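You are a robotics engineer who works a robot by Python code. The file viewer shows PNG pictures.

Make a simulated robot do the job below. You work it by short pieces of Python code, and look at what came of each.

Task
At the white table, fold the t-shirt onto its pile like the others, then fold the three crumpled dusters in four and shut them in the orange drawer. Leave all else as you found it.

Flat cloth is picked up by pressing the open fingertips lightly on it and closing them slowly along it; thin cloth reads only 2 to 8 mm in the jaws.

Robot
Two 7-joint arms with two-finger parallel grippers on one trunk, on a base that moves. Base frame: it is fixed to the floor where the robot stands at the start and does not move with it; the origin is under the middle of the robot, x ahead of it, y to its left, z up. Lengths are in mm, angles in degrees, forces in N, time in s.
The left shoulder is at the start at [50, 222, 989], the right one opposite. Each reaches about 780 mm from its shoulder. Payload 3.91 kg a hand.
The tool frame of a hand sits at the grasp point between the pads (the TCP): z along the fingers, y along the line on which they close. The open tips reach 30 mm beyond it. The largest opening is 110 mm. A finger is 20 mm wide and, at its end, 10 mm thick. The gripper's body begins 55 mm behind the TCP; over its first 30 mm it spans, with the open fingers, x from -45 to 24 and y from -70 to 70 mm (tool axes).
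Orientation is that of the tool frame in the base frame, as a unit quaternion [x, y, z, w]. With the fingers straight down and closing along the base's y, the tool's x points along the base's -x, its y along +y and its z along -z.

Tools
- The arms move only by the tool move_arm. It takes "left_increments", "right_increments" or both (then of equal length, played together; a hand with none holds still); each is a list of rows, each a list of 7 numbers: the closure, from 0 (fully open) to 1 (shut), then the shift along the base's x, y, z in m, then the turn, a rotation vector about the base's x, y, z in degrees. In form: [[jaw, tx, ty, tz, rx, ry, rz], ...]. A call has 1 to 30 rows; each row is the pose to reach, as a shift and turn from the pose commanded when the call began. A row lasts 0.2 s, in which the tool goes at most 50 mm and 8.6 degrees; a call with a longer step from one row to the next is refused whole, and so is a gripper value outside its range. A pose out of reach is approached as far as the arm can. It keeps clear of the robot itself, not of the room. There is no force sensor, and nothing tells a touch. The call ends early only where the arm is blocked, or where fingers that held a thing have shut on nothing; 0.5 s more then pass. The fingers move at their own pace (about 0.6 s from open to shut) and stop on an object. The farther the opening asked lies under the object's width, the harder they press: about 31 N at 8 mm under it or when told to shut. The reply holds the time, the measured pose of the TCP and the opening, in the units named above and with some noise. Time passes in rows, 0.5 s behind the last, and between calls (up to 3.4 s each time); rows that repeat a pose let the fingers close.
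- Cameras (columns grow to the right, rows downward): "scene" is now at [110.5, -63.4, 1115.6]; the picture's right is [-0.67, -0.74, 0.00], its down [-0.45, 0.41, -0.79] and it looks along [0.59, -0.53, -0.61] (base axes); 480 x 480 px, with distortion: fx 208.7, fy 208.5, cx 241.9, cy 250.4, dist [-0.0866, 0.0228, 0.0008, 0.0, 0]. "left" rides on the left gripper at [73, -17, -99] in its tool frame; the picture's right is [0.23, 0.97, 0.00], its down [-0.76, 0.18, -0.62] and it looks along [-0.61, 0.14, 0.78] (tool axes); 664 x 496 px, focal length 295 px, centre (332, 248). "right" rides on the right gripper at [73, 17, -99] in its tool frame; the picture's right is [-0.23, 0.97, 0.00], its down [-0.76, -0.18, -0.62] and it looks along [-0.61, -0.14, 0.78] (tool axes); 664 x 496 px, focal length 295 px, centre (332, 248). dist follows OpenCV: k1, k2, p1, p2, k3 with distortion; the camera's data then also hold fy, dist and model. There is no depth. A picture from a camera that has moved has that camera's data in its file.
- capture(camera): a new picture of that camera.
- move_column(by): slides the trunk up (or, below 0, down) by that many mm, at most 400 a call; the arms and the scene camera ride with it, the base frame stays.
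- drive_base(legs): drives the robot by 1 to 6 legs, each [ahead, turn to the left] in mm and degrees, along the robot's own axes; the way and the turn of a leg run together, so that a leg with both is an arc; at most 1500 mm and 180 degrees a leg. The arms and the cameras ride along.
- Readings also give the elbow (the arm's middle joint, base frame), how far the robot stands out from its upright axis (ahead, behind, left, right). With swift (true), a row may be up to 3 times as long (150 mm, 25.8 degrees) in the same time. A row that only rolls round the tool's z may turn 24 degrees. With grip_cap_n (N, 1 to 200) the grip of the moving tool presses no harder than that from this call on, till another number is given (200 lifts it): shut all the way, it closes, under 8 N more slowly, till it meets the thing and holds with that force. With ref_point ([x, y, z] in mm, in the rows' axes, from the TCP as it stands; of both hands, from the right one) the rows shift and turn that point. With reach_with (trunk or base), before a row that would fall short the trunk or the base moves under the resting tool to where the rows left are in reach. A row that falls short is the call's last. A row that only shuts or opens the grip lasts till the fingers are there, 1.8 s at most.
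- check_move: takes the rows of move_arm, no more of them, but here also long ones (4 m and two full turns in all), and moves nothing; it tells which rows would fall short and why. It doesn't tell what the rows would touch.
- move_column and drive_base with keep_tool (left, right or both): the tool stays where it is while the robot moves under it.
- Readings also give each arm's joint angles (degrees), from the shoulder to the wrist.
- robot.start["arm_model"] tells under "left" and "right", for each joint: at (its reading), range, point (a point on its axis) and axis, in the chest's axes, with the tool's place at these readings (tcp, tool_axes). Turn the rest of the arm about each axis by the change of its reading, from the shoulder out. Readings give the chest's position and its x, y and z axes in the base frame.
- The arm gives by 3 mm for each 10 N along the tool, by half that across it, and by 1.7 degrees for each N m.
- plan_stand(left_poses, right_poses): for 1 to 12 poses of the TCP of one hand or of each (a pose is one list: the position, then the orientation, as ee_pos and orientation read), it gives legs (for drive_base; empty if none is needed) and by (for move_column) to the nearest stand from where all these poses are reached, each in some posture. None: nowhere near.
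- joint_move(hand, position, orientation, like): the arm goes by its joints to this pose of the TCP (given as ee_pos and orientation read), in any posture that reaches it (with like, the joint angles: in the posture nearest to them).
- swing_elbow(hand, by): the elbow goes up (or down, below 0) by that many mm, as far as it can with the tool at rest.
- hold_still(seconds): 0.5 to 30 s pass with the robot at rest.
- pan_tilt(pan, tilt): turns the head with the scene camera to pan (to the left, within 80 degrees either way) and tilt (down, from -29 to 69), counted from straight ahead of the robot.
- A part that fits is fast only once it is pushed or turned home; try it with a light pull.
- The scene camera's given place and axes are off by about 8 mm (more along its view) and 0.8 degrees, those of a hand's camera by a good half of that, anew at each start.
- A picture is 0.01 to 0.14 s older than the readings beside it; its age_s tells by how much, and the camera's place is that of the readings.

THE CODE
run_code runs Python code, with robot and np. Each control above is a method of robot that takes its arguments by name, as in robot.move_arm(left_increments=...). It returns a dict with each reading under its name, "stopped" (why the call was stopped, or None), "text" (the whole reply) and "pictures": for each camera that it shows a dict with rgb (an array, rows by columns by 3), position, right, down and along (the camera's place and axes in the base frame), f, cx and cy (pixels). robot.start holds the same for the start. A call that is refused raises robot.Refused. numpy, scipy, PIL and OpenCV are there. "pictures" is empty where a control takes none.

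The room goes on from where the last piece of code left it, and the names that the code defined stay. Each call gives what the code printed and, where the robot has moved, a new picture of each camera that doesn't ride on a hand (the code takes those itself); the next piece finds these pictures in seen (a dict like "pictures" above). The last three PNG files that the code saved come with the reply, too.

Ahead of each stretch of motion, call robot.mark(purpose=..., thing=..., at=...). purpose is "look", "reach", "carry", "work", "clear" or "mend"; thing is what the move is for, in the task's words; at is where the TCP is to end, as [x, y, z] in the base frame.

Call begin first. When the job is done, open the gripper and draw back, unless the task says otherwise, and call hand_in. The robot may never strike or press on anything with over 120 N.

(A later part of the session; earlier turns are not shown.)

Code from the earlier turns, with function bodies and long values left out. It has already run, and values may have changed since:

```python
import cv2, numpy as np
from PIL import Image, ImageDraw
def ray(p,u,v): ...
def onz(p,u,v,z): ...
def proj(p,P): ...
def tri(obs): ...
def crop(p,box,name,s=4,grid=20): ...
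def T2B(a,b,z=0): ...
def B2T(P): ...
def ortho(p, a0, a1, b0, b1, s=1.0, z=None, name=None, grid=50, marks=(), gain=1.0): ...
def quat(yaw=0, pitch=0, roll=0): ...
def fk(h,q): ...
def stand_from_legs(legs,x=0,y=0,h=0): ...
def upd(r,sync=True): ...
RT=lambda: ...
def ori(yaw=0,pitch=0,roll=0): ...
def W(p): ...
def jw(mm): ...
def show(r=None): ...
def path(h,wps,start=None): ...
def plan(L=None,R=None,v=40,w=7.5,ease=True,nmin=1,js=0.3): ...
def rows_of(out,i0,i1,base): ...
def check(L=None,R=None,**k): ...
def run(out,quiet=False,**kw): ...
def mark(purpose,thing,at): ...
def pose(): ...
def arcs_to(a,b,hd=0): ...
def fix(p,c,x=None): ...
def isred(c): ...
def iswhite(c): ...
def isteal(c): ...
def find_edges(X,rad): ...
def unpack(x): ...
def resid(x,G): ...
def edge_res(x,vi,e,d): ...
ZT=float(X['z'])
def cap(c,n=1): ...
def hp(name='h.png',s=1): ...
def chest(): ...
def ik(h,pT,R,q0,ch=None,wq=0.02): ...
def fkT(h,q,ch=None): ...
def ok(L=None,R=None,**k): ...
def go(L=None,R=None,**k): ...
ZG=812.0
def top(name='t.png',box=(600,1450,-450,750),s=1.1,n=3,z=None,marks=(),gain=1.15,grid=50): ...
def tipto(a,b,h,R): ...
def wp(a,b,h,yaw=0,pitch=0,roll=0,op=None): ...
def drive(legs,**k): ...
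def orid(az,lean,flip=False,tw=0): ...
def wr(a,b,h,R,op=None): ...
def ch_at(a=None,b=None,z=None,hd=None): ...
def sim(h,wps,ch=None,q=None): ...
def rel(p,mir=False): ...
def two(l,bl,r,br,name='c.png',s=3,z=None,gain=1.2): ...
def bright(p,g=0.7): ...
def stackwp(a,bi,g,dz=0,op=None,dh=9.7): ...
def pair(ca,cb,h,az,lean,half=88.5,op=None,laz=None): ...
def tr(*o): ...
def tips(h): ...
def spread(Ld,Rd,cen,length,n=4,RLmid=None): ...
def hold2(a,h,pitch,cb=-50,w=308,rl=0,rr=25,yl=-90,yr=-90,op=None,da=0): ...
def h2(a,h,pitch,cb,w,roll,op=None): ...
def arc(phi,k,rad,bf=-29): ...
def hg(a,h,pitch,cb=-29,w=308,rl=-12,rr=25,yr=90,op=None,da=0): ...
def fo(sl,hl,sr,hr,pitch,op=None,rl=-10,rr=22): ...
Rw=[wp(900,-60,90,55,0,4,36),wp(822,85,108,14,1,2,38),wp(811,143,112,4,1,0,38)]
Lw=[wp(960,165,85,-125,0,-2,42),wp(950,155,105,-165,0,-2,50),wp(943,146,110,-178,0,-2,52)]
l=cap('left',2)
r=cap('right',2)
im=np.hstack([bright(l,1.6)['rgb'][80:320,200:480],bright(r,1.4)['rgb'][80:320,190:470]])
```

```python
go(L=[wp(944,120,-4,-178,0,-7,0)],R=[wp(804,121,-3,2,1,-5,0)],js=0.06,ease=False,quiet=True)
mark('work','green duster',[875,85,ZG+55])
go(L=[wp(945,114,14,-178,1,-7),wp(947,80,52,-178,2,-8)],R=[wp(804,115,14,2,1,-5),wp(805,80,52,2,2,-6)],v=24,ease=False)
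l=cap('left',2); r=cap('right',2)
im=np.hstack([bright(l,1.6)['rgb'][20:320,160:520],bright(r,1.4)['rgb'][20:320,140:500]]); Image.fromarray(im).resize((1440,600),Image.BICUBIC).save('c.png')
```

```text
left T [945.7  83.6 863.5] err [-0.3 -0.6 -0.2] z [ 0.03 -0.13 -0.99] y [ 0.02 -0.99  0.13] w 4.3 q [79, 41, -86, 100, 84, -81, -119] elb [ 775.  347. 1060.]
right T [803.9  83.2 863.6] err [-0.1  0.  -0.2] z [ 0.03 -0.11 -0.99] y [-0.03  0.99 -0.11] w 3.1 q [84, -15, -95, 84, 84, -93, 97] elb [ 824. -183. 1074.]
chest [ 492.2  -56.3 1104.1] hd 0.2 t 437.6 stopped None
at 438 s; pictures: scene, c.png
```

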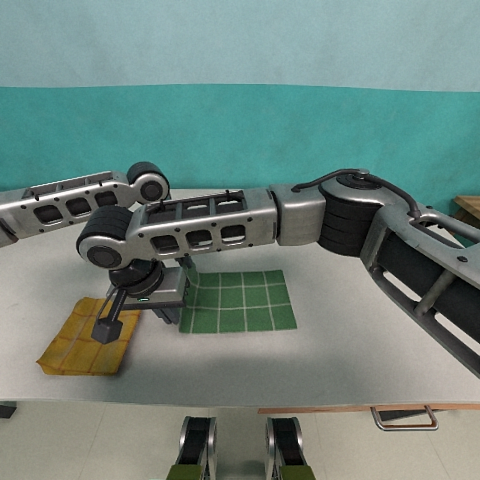

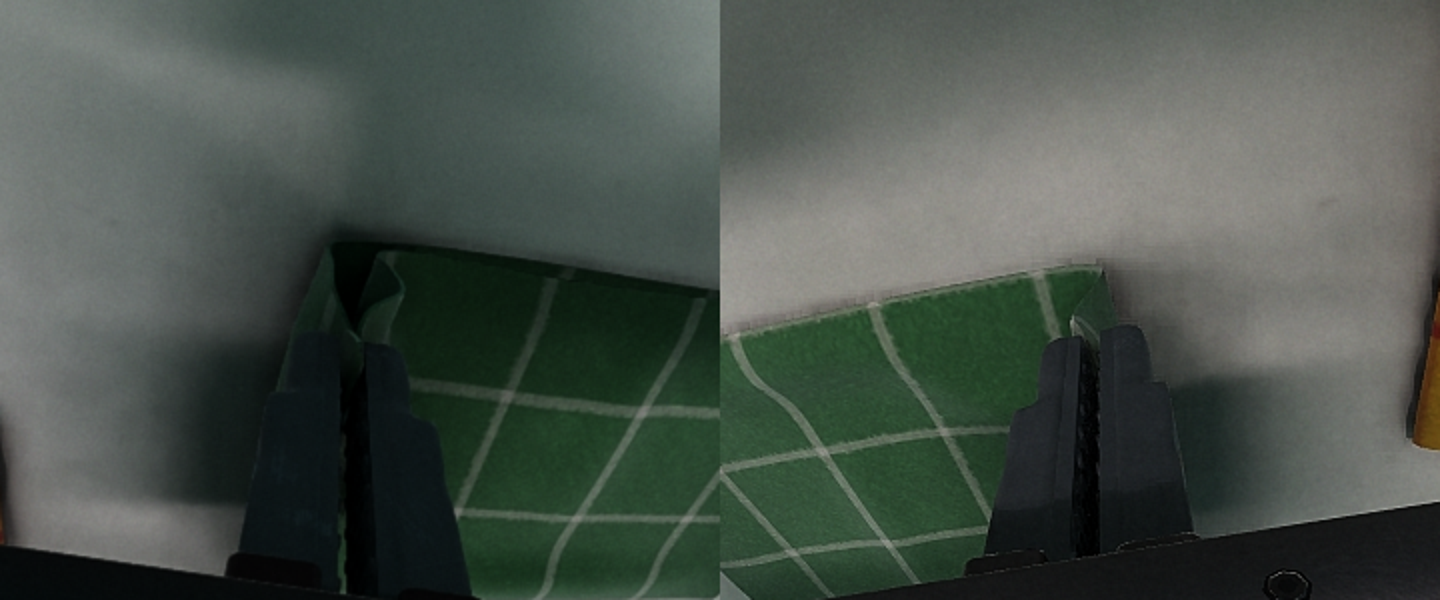

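```python
mark('work','green duster',[894,-125,ZG+11])
Ls=[(-32,90,-6),(0,110,0),(38,85,7),(76,51,13),(102,27,16)]; Rs=[(-36,88,-5),(0,107,0),(45,74,9),(85,43,17),(110,23,22)]
def fl(s,h,ro,op=None): return wp(953+s*0.09,3.5-s,h,-175,2,ro,op)
def fr(s,h,ro,op=None): return wp(812+s*0.09,-6.5-s,h,4,2,ro,op)
go([fl(*x) for x in Ls],[fr(*x) for x in Rs],v=28)
l=cap('left',2); r=cap('right',2)
two(l,(880,1020,-200,40),r,(780,920,-200,40),s=3,z=ZT+6,gain=1.4)
```

```text
left T [ 960.9 -107.5  836.8] err [-0.3 -0.7 -1. ] z [ 0.03  0.28 -0.96] y [ 0.09 -0.96 -0.27] w 4.3 q [82, -10, -97, 57, 79, -96, -107] elb [ 828.   96. 1063.]
right T [ 820.8 -128.3  831.8] err [-0.1 -0.5 -1. ] z [ 0.03  0.37 -0.93] y [-0.08  0.93  0.37] w 3.1 q [71, 46, -91, 127, 73, -64, 76] elb [ 752. -480. 1033.]
chest [ 492.1  -56.6 1102.7] hd 0.2 t 440.1 stopped None
at 440 s; pictures: scene, a.png, b.png, c.png
```

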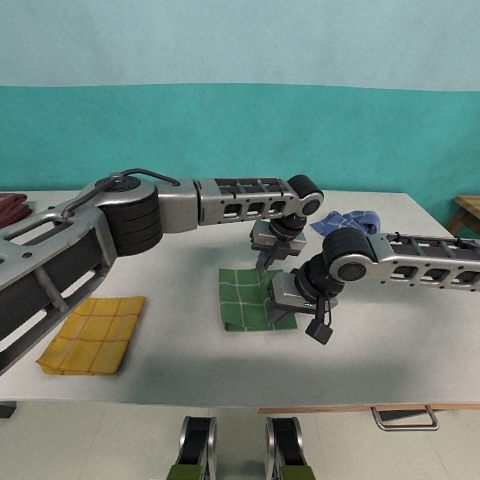

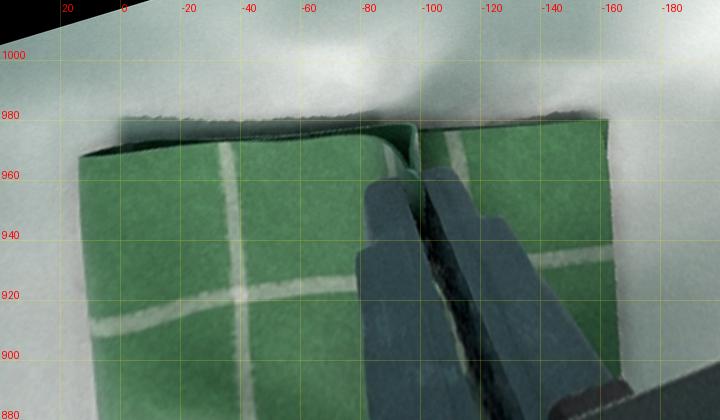

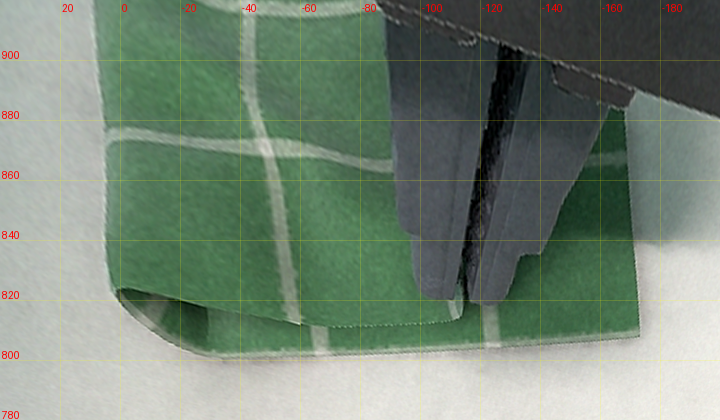

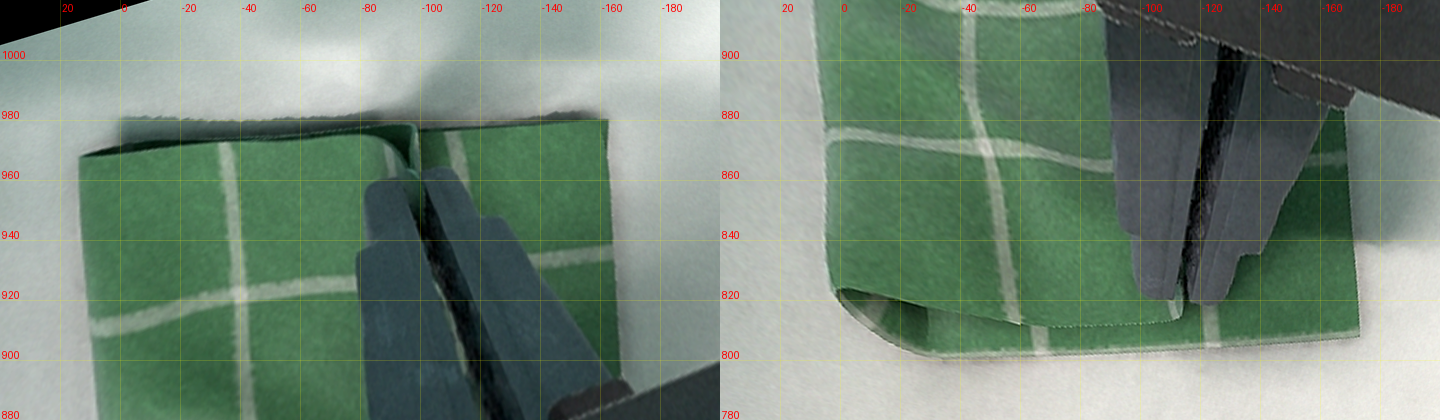

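```python
go([fl(127,11,16)],[fr(129,10,22)],v=14,ease=False,quiet=True)
mark('clear','green duster',[894,-160,ZG+50])
go([fl(140,11,4,28),fl(155,11,-6,58),fl(160,45,-6,58)],[fr(141,11,8,26),fr(155,10,-4,54),fr(160,45,-2,54)],v=[14,14,22],js=0.14)
```

```text
left T [ 966.  -153.7  856.3] err [-0.4 -0.4 -0.5] z [ 0.03 -0.1  -0.99] y [ 0.08 -0.99  0.11] w 58.1 q [81, -4, -88, 64, 81, -82, -108] elb [ 833.  125. 1057.]
right T [ 825.3 -165.5  856.3] err [-0.1 -0.  -0.7] z [ 0.03 -0.04 -1.  ] y [-0.07  1.   -0.04] w 53.8 q [81, 38, -94, 125, 77, -89, 84] elb [ 787. -444. 1066.]
chest [ 492.   -56.4 1104.3] hd 0.2 t 443.4 stopped None
at 443 s; pictures: scene
```

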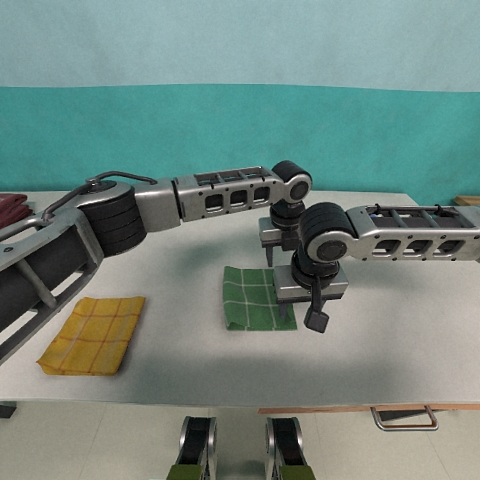

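```python
l=cap('left',2); r=cap('right',2)
im=np.hstack([bright(l,1.6)['rgb'][60:320,120:480],bright(r,1.4)['rgb'][60:320,200:560]]); Image.fromarray(im).resize((1440,520),Image.BICUBIC).save('d.png')
p=cap('scene',3); crop(bright(p,1.5),(205,250,330,345),'s.png',8)
```

```text
at 443 s; pictures: d.png, s.png
```

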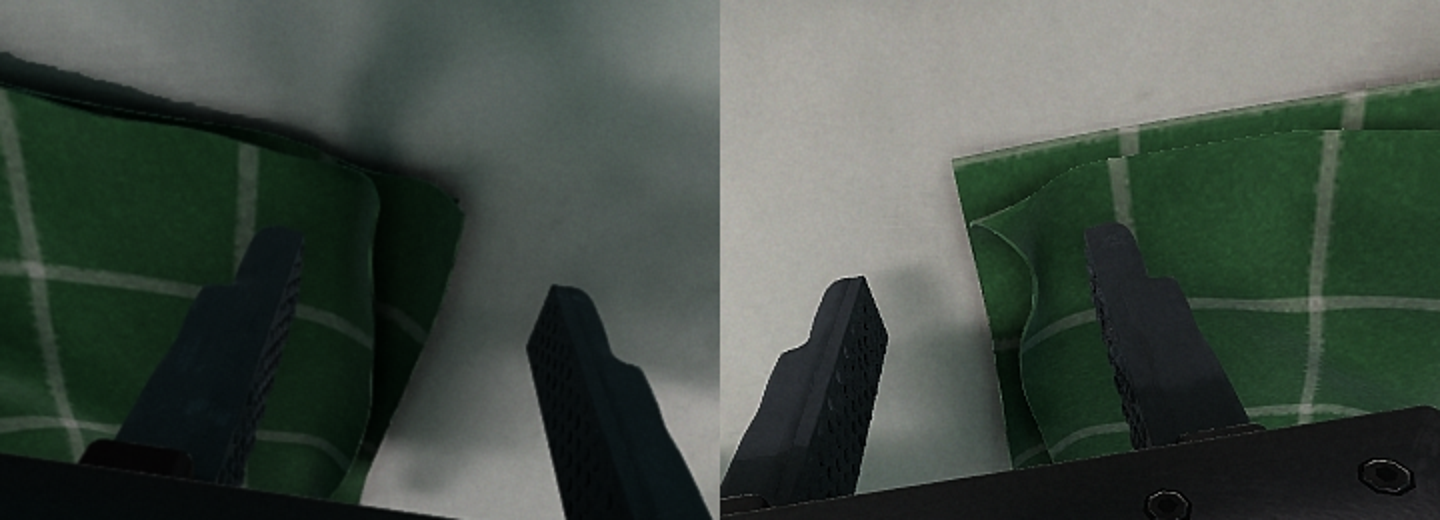

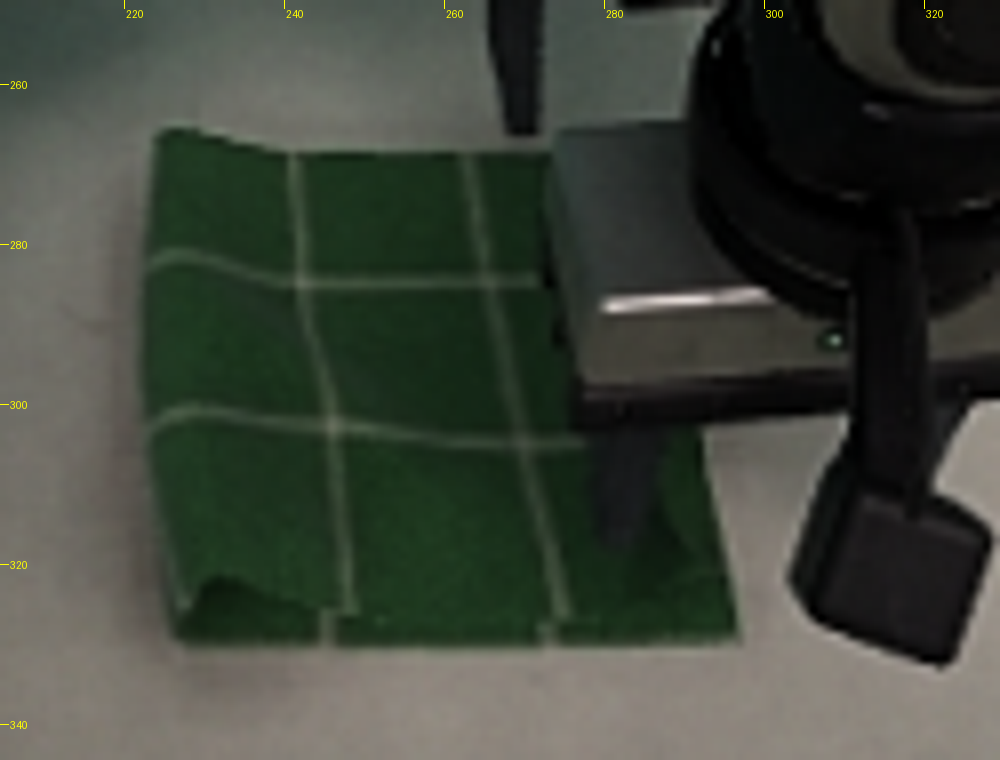

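```python
mark('carry','green duster',[785,-622,ZG+1])
Lw=[wp(965,-90,75,-160,2,-6,50),wp(955,30,120,-120,8,-18,40),wr(940,90,140,orid(-72,38,tw=-10),38),wr(935,95,140,orid(-65,42),38)]
Rw=[wp(835,-170,55,20,1,0,65),wp(870,-135,50,65,0,0,85),wp(893,-116,30,94,0,0,90),wp(893,-118,8,94,0,0,90)]
go(Lw,Rw,v=[35,40,40,15],w=8.3,quiet=True)
go(R=[wp(895,-143,5,94,0,0),wp(895,-148,1.2,94,0,0),wp(860,-330,1.2,92,0,0),wp(788,-620,1.2,90,0,0)],v=[14,8,32,32])
mark('reach','blue duster',[1040,-430,ZG+90])
go(R=[wp(788,-620,40,90,0,0,80),wp(900,-530,110,80,0,0,50),wp(1005,-450,110,70,4,0,38)],v=[25,42,42])
p=top(box=(660,1300,-720,-240),s=1.7,n=3,gain=1.4,grid=20)
r=cap('right',2); ortho(r,980,1280,-580,-260,3,z=ZT+2,name='d.png',grid=20,gain=1.3)
```

```text
left T [926.4 112.9 943.6] err [-0.1 -0.3 -0.7] z [ 0.28 -0.61 -0.75] y [ 0.91  0.42 -0.  ] w 39.4 q [68, 66, -67, 117, 96, -56, -20] elb [ 671.  431. 1058.]
right T [ 788.1 -619.1  814.4] err [0.1 0.9 1.2] z [ 0.  0. -1.] y [-1.  0.  0.] w 88.1 q [80, 98, -100, 93, 90, -70, -95] elb [ 521. -576. 1103.]
chest [ 491.9  -56.2 1102.7] hd 0.2 t 451.2 stopped None
left T [926.6 112.7 943.7] err [ 0.1 -0.5 -0.6] z [ 0.28 -0.61 -0.75] y [ 0.91  0.42 -0.  ] w 39.4 q [68, 66, -67, 117, 96, -56, -20] elb [ 671.  431. 1059.]
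right T [1003.2 -449.6  921.5] err [ 0.3  0.4 -0.4] z [ 0.07 -0.01 -1.  ] y [-0.94  0.35 -0.06] w 37.1 q [90, 59, -89, 78, 88, -88, -51] elb [ 712. -524. 1105.]
chest [ 492.1  -56.6 1103.8] hd 0.2 t 454.1 stopped None
at 454 s; pictures: scene, t.png, d.png
```

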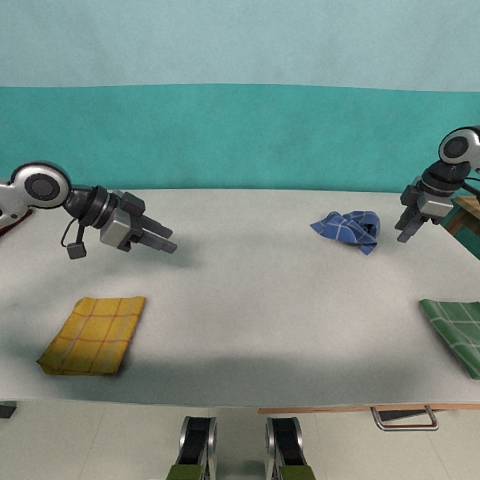

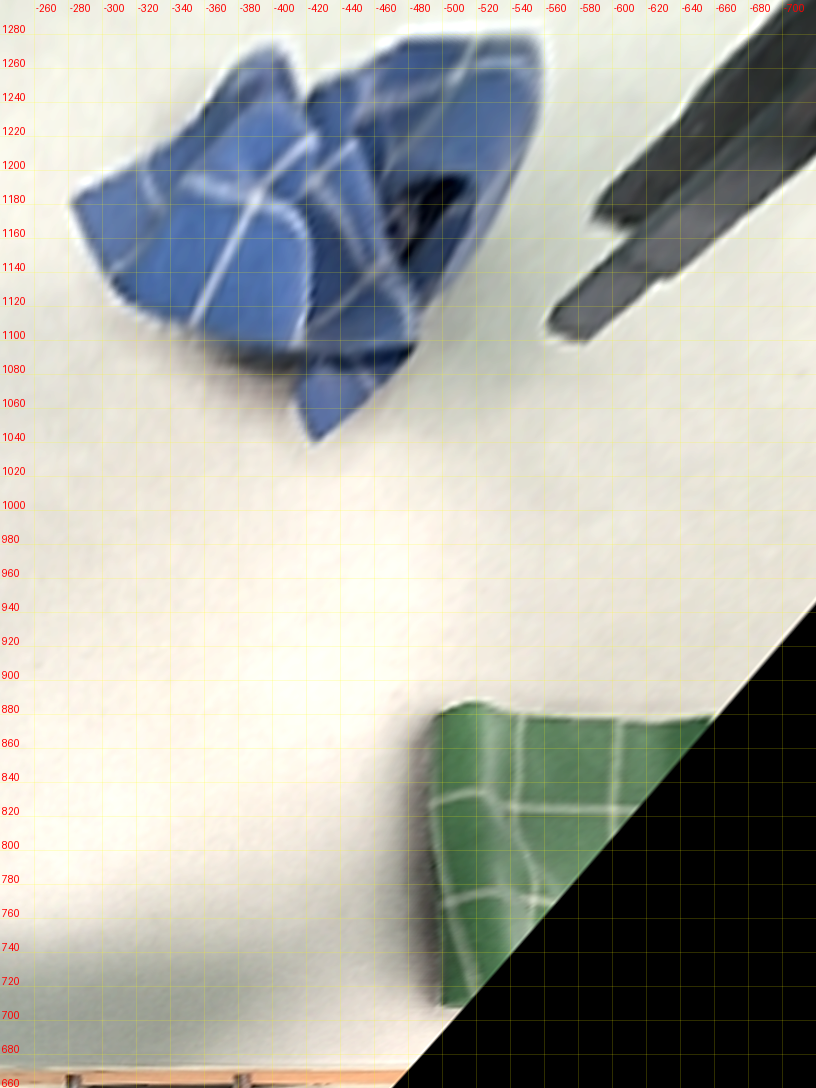

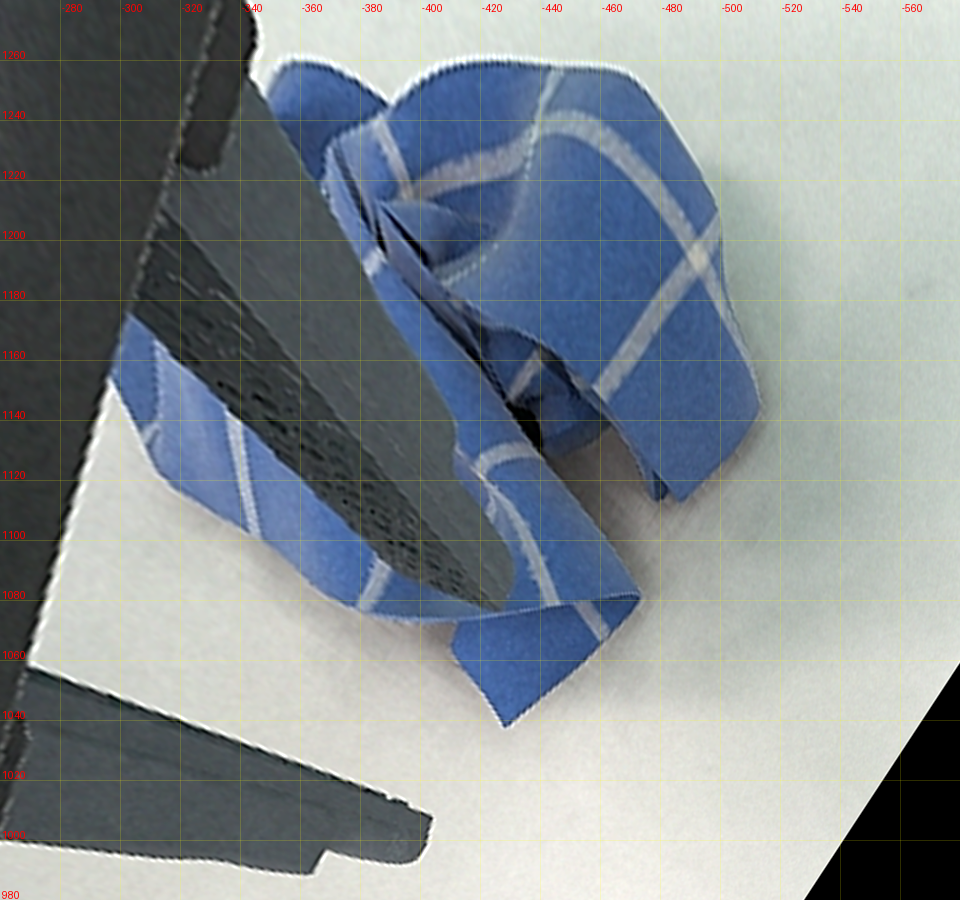

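```python
tr((r,*proj(r,W([1038,-428,ZT+2]))[0]),(p,*proj(p,W([1040,-425,ZT]))[0]))
mark('reach','blue duster',[1049,-429,ZG-3])
go(R=[wp(1046,-429,40,84,1,0,30),wp(1049,-428.5,12,84,0,0,30)],v=[35,15],quiet=True)
r=cap('right',2); ortho(r,1000,1120,-490,-370,6,z=ZT+1,name='d.png',grid=20,gain=1.4)
Rw=[wp(1045,-425,60,86,0,0),wr(1025,-350,250,orid(-70,20,True,tw=5)),wr(1005,-230,410,orid(-50,38,True,tw=32)),wr(1000,-150,440,orid(-44,43,True,tw=42))]
sim('right',Rw,ch=ch_at(z=1183))
```

```text
[1040. -426.   -1.] [[-0.5, 1.0], [0.2, 0.3]]
right [1045. -425.  872.] [ 76  43 -90  55  87 -77 -73] err 0.0 elb [ 767. -467. 1129.] wr [1045. -425. 1062.]
right [1021. -340. 1060.] [  99   42  -93   85   78 -101  -74] err 0.0 elb [ 776. -461. 1218.] wr [ 999. -279. 1239.]
right [ 993. -216. 1216.] [ 117   24  -92   89   78 -114 -106] err 0.0 elb [ 792. -380. 1311.] wr [ 918. -126. 1365.]
right [ 985. -136. 1244.] [ 121   11  -91   83   78 -115 -116] err 0.0 elb [ 798. -314. 1334.] wr [ 892.  -46. 1383.]
at 456 s; pictures: scene, d.png
```

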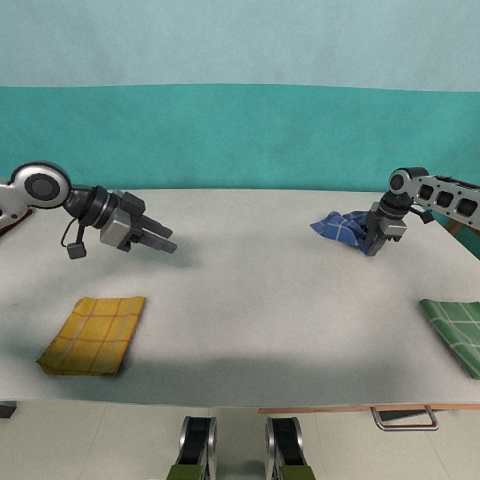

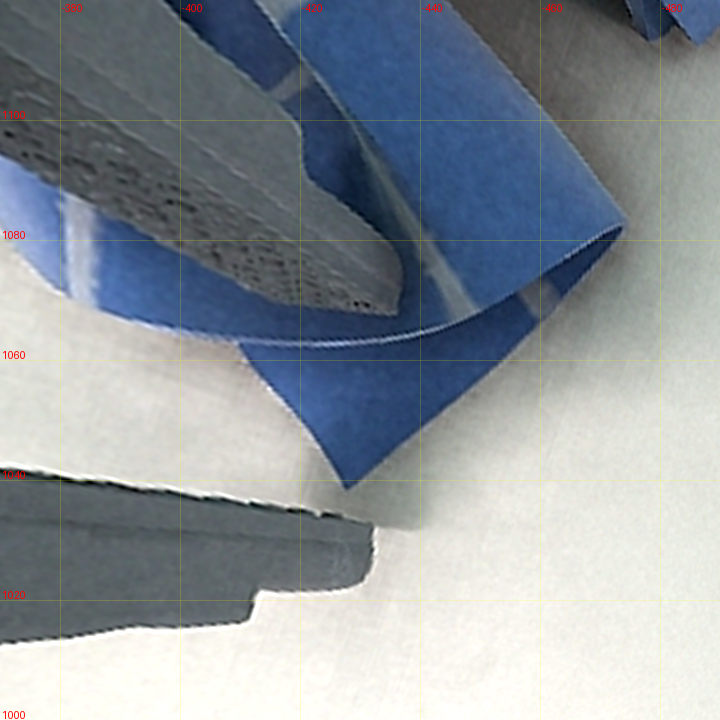

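```python
go(R=[wp(1044,-428,27,84,0,0),wp(1033,-427,22,84,0,0),wp(1034,-427,3,84,0,0),wp(1051,-429,2,84,0,0),wp(1051,-429,-3.5,84,0,0)],v=[16,14,16,14,8],ease=False)
r=cap('right',2); ortho(r,1000,1120,-490,-370,6,z=ZT+1,name='d.png',grid=20,gain=1.4)
```

```text
left T [926.1 112.9 943.9] err [-0.5 -0.3 -0.4] z [ 0.28 -0.61 -0.75] y [ 0.91  0.42 -0.  ] w 39.4 q [68, 66, -67, 117, 96, -56, -20] elb [ 671.  431. 1059.]
right T [1051.6 -428.9  811.8] err [0.6 0.1 3.3] z [ 0.01 -0.   -1.  ] y [-0.99  0.11 -0.01] w 30.8 q [79, 43, -91, 54, 88, -78, -72] elb [ 770. -466. 1060.]
chest [ 491.4  -56.2 1103.8] hd 0.2 t 457.1 stopped None
at 457 s; pictures: scene, d.png
```

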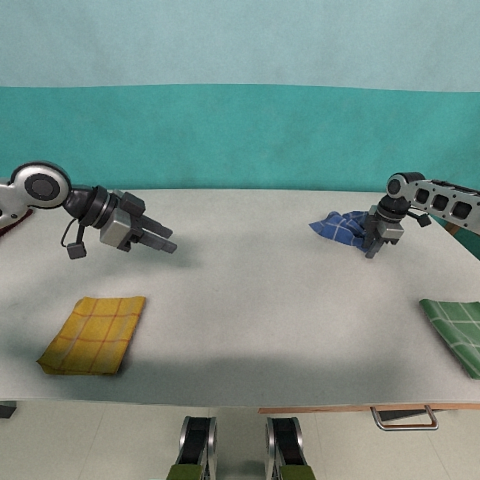

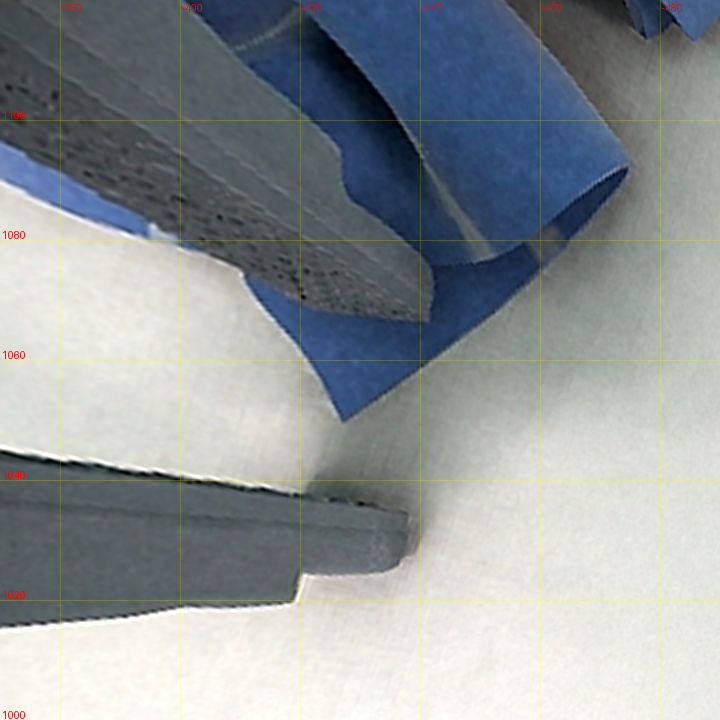

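```python
go(R=[wp(1051,-429,-3.5,84,2.5,0,17),wp(1051,-429,-3.5,84,5,0,0)],js=0.05,ease=False)
mark('carry','blue duster',[985,-136,1244])
go(R=[wp(1046,-428,30,84,3,0)],v=15,ease=False)
r=cap('right',2); crop(bright(r,1.4),(170,60,490,320),'c.png',3)
```

```text
left T [926.2 112.9 943.9] err [-0.4 -0.3 -0.4] z [ 0.28 -0.61 -0.75] y [ 0.91  0.42 -0.  ] w 39.4 q [68, 66, -67, 117, 96, -56, -20] elb [ 671.  431. 1058.]
right T [1049.7 -428.2  811.1] err [1.3 0.8 2.7] z [ 0.1 -0.  -1. ] y [-0.99  0.11 -0.09] w 0.0 q [78, 48, -91, 62, 86, -73, -68] elb [ 755. -484. 1060.]
chest [ 491.5  -56.1 1103.7] hd 0.2 t 458.9 stopped None
left T [926.6 112.7 943.9] err [ 0.1 -0.5 -0.4] z [ 0.28 -0.61 -0.75] y [ 0.91  0.42 -0.  ] w 39.4 q [68, 66, -67, 117, 96, -56, -20] elb [ 671.  431. 1058.]
right T [1044.7 -427.7  841.3] err [ 0.3  0.3 -0.7] z [ 0.05 -0.   -1.  ] y [-0.99  0.11 -0.05] w 0.0 q [82, 48, -90, 64, 87, -79, -68] elb [ 755. -486. 1072.]
chest [ 491.9  -56.5 1103.6] hd 0.2 t 459.8 stopped None
at 460 s; pictures: scene, c.png
```

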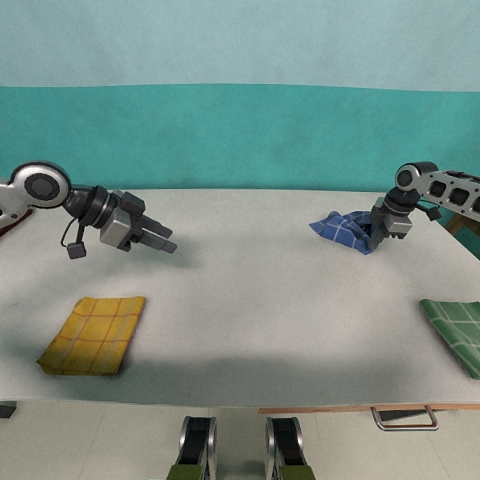

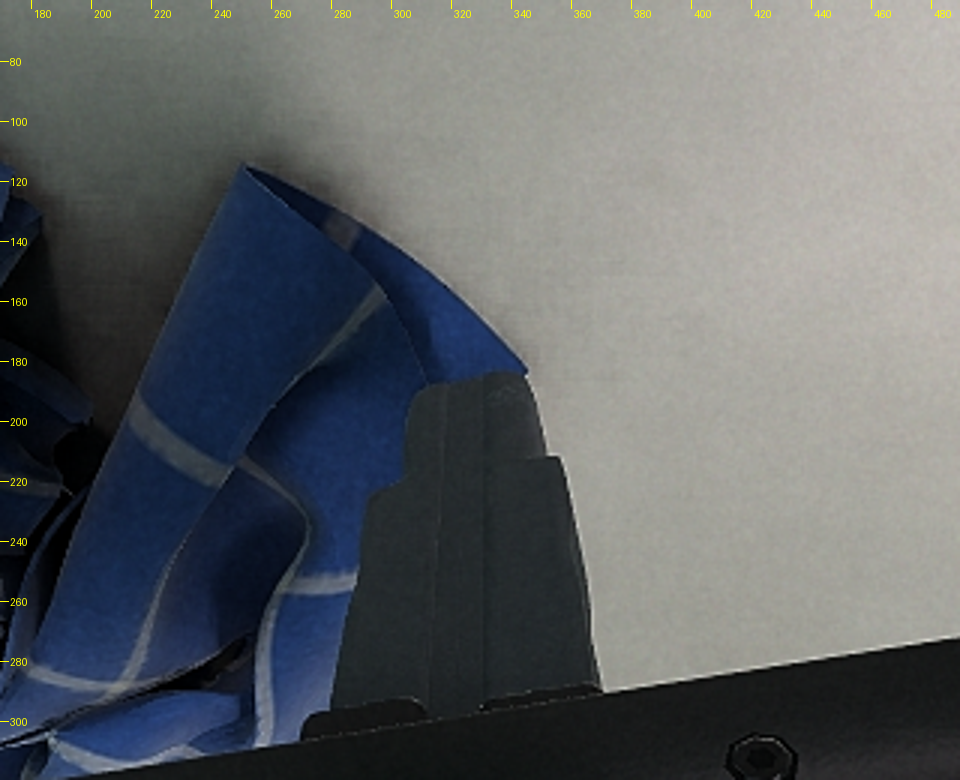

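```python
r=cap('right',2); p=cap('scene',3); ortho(r,1000,1120,-490,-370,6,z=ZT+1,name='d.png',grid=20,gain=1.4)
ortho(p,1000,1220,-500,-260,4,name='t.png',grid=20,gain=1.5)
print(B2T(onz(r,346,183,ZT+1)).round(),B2T(onz(r,312,188,ZT+8)).round())
```

```text
[1039. -423.  783.] [1058. -429.  790.]
at 460 s; pictures: d.png, t.png
```

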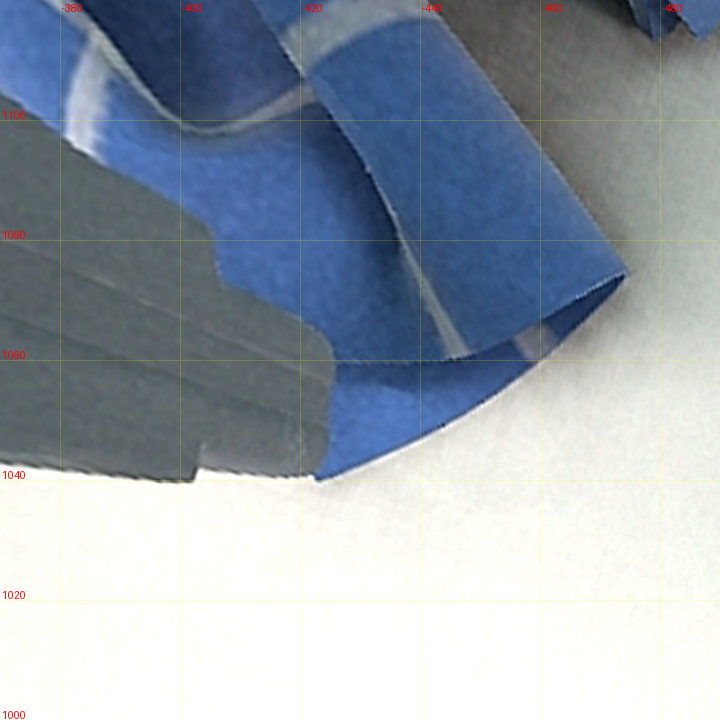

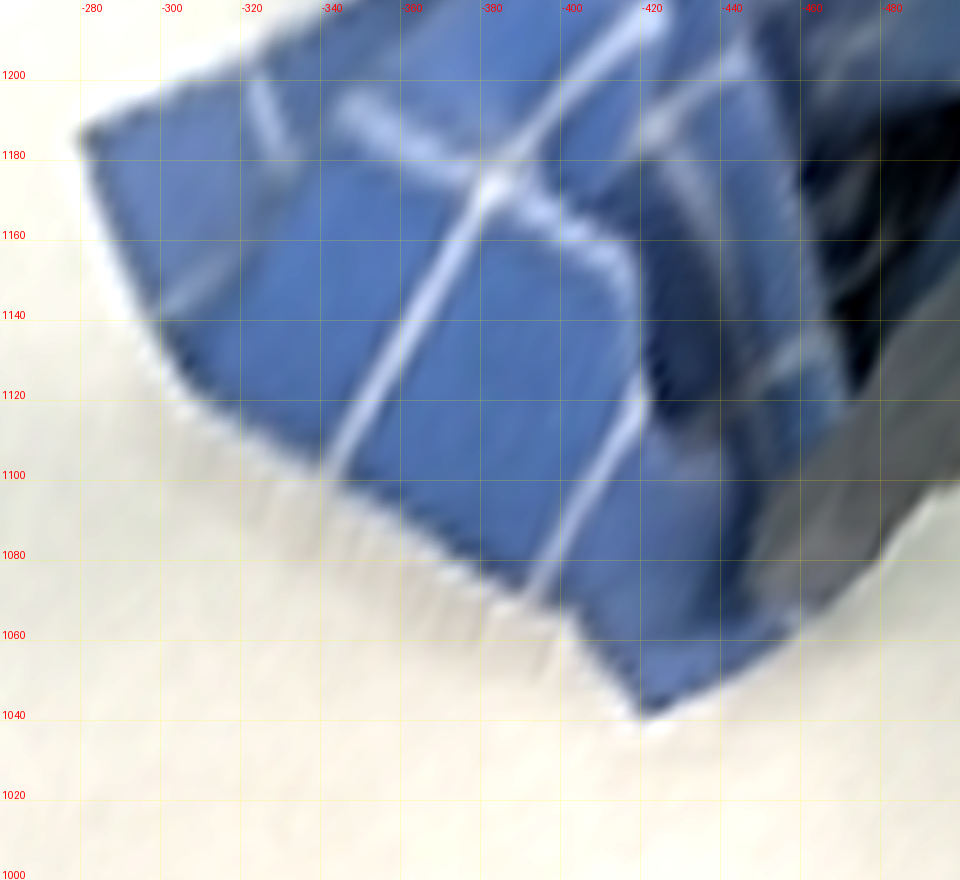

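```python
mark('mend','blue duster',[965,-105,ZG+2])
Rw=[wp(1048,-425,60,60,3,0,15),wr(1085,-390,75,orid(-30,9,tw=35),50),wr(1113,-366,55,orid(-45,15),70),wr(1115,-365,14,orid(-45,15)),wr(1115,-365,1.5,orid(-45,15))]
sim('right',Rw); go(R=Rw,v=[25,30,30,22,8],w=8.3)
r=cap('right',2); crop(bright(r,1.4),(100,20,560,320),'c.png',2.4)
```

```text
right [1046. -425.  872.] [ 85  48 -89  64  87 -83 -44] err 0.0 elb [ 755. -487. 1084.] wr [1036. -425. 1062.]
right [1081. -388.  887.] [ 86  41 -88  62  81 -82  17] err 0.0 elb [ 780. -459. 1087.] wr [1055. -373. 1074.]
right [1108. -361.  866.] [ 83  33 -88  56  72 -80  70] err 0.0 elb [ 802. -423. 1074.] wr [1073. -326. 1050.]
right [1110. -360.  825.] [ 79  31 -89  53  71 -76  70] err 0.0 elb [ 804. -414. 1055.] wr [1075. -325. 1009.]
right [1110. -360.  812.] [ 78  30 -89  52  71 -74  70] err 0.0 elb [ 804. -411. 1049.] wr [1075. -325.  996.]
left T [926.4 112.7 943.9] err [-0.1 -0.5 -0.4] z [ 0.28 -0.61 -0.75] y [ 0.91  0.42 -0.  ] w 39.4 q [68, 66, -67, 117, 96, -56, -20] elb [ 671.  431. 1058.]
right T [1110.  -359.8  812.7] err [ 0.5 -0.3  0.2] z [ 0.18 -0.18 -0.97] y [0.71 0.71 0.  ] w 70.2 q [79, 30, -91, 51, 72, -73, 70] elb [ 805. -410. 1052.]
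chest [ 491.8  -56.4 1103.5] hd 0.2 t 464.3 stopped None
at 465 s; pictures: scene, c.png
```

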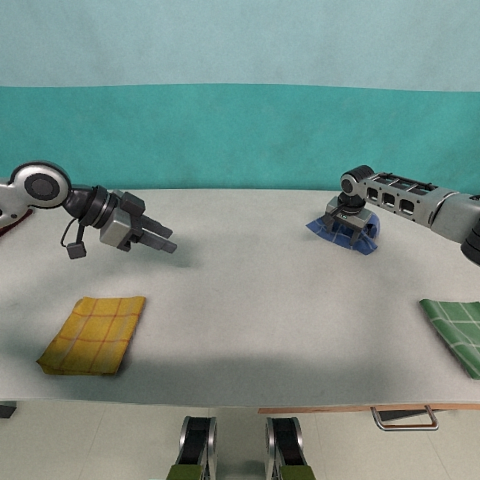

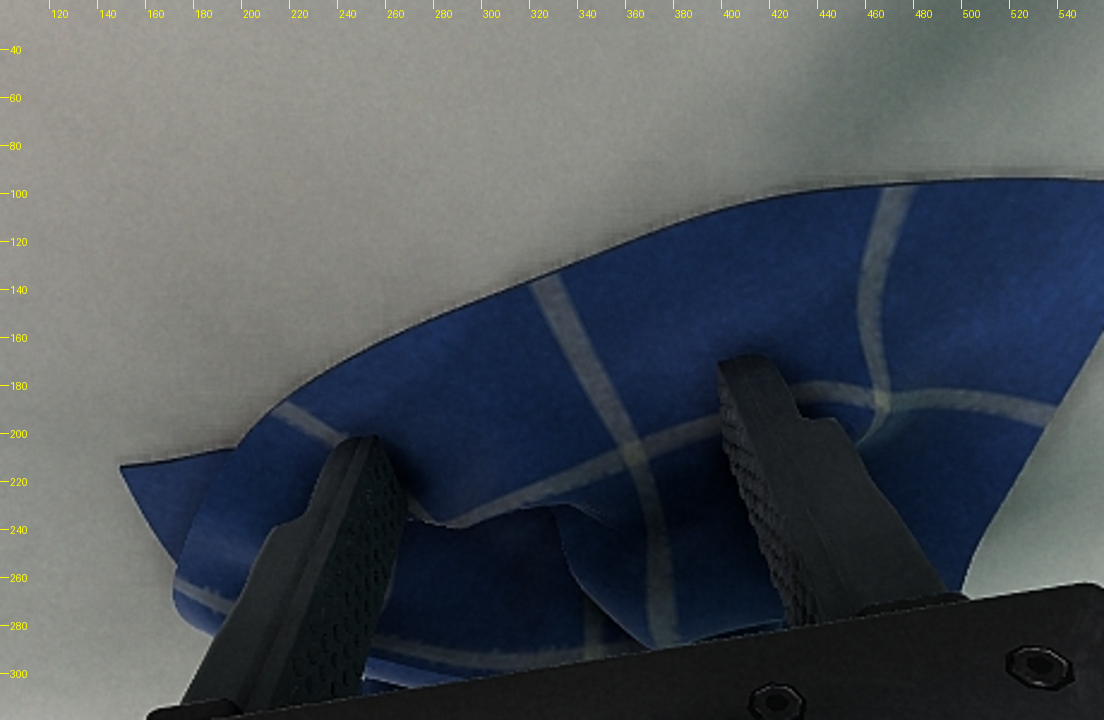

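```python
go(R=[wr(1114,-363,-0.7,orid(-45,15)),wr(1040,-235,-0.7,orid(-45,15)),wr(965,-110,-0.7,orid(-45,15))],v=[6,30,30],ease=True)
mark('reach','blue duster',[1025,-25,ZG+45])
Rw=[wr(955,-115,45,orid(-48,12),60),wp(890,-190,75,-70,3,0,45),wp(865,-230,85,-85,3,0,38)]
Lw=[wr(950,95,135,orid(-58,35),38),wr(985,60,105,orid(-40,18),38),wp(1020,-10,55,-22,2,0,38)]
go(Lw,Rw,v=32,w=8.3)
p=top(box=(820,1180,-340,80),s=2.4,n=3,gain=1.5,grid=20)
l=cap('left',2); ortho(l,940,1120,-120,60,5,z=ZT+1,name='d.png',grid=20,gain=1.5)
```

```text
left T [926.3 112.6 943.6] err [-0.3 -0.6 -0.7] z [ 0.28 -0.61 -0.75] y [ 0.91  0.42 -0.  ] w 39.4 q [68, 66, -67, 117, 96, -56, -20] elb [ 671.  431. 1058.]
right T [ 960.1 -104.2  812.6] err [0.6 0.3 2.3] z [ 0.19 -0.18 -0.96] y [0.71 0.71 0.  ] w 69.8 q [79, 15, -96, 88, 66, -89, 120] elb [ 829. -337. 1044.]
chest [ 491.7  -56.5 1103.2] hd 0.2 t 467.3 stopped None
left T [1018.7  -10.7  866.6] err [-0.2 -0.7 -0.4] z [ 0.03 -0.   -1.  ] y [0.37 0.93 0.01] w 39.4 q [80, 13, -83, 69, 78, -90, 33] elb [ 832.  213. 1056.]
right T [ 863.6 -229.3  895.9] err [ 0.2  0.7 -1.1] z [ 0.05 -0.   -1.  ] y [1.   0.08 0.05] w 37.8 q [79, 51, -82, 123, 81, -93, 157] elb [ 744. -496. 1069.]
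chest [ 492.   -56.5 1103.6] hd 0.2 t 469.7 stopped None
at 470 s; pictures: scene, t.png, d.png
```

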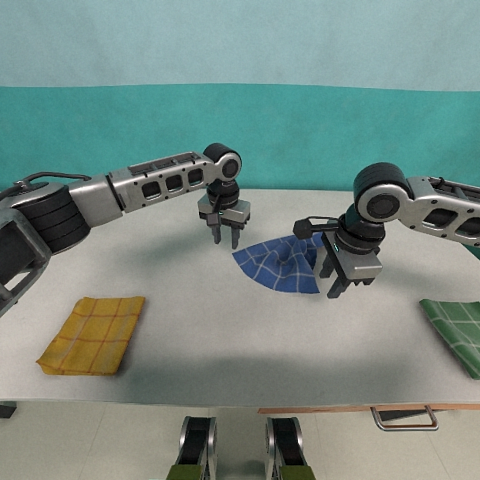

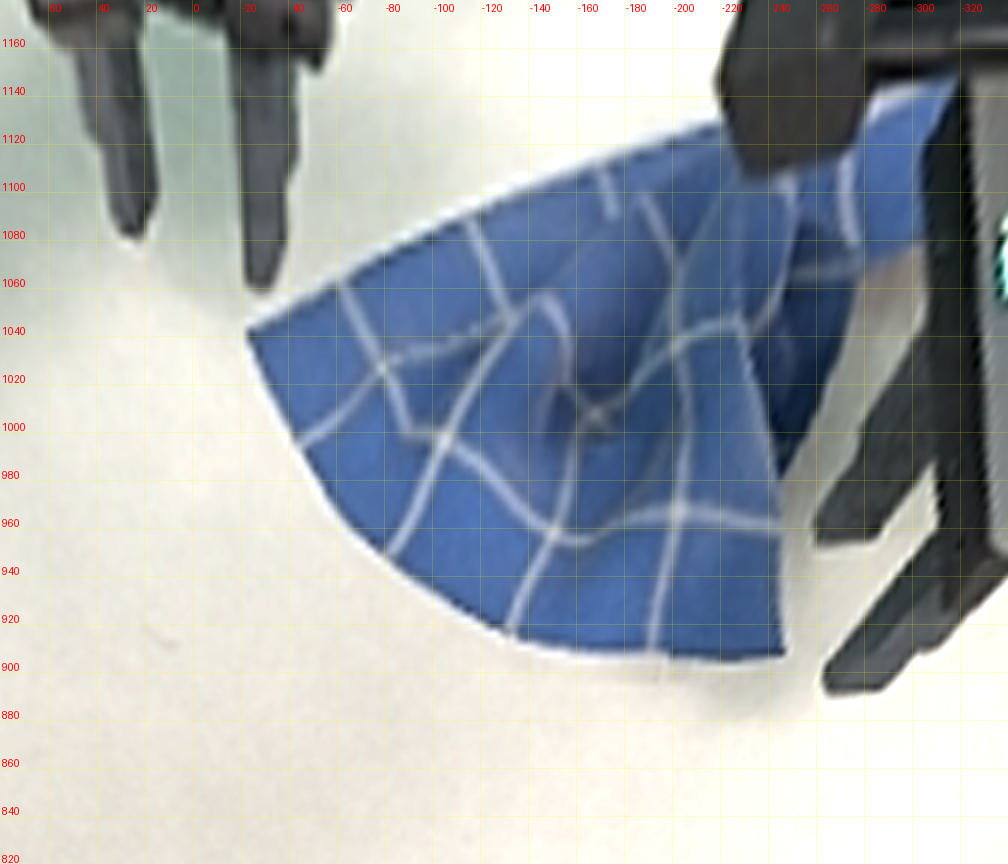

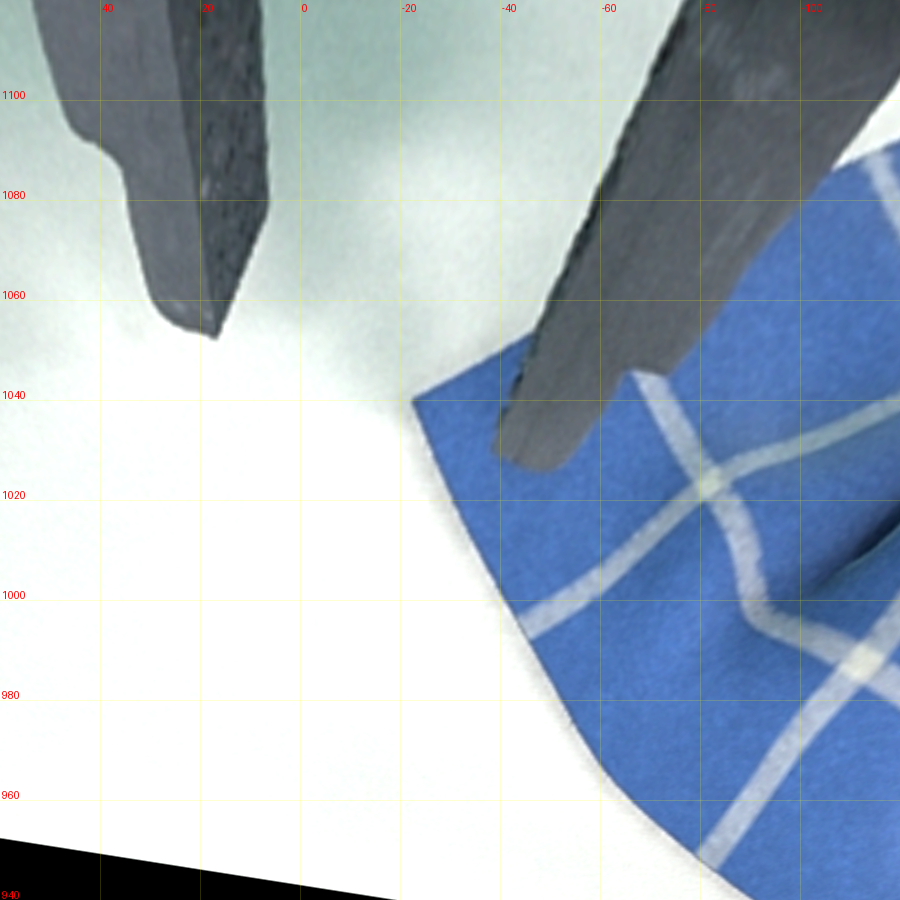

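```python
r=cap('right',2); ortho(r,860,1240,-400,-100,2.8,z=ZT+1,name='c.png',grid=20,gain=1.4)
l=cap('left',2); ortho(l,860,1240,-400,0,2.6,z=ZT+1,name='d.png',grid=20,gain=1.5)
Image.fromarray(np.hstack([bright(l,1.4)['rgb'],bright(r,1.3)['rgb']])).save('h.png')
```

```text
at 470 s; pictures: c.png, d.png, h.png
```

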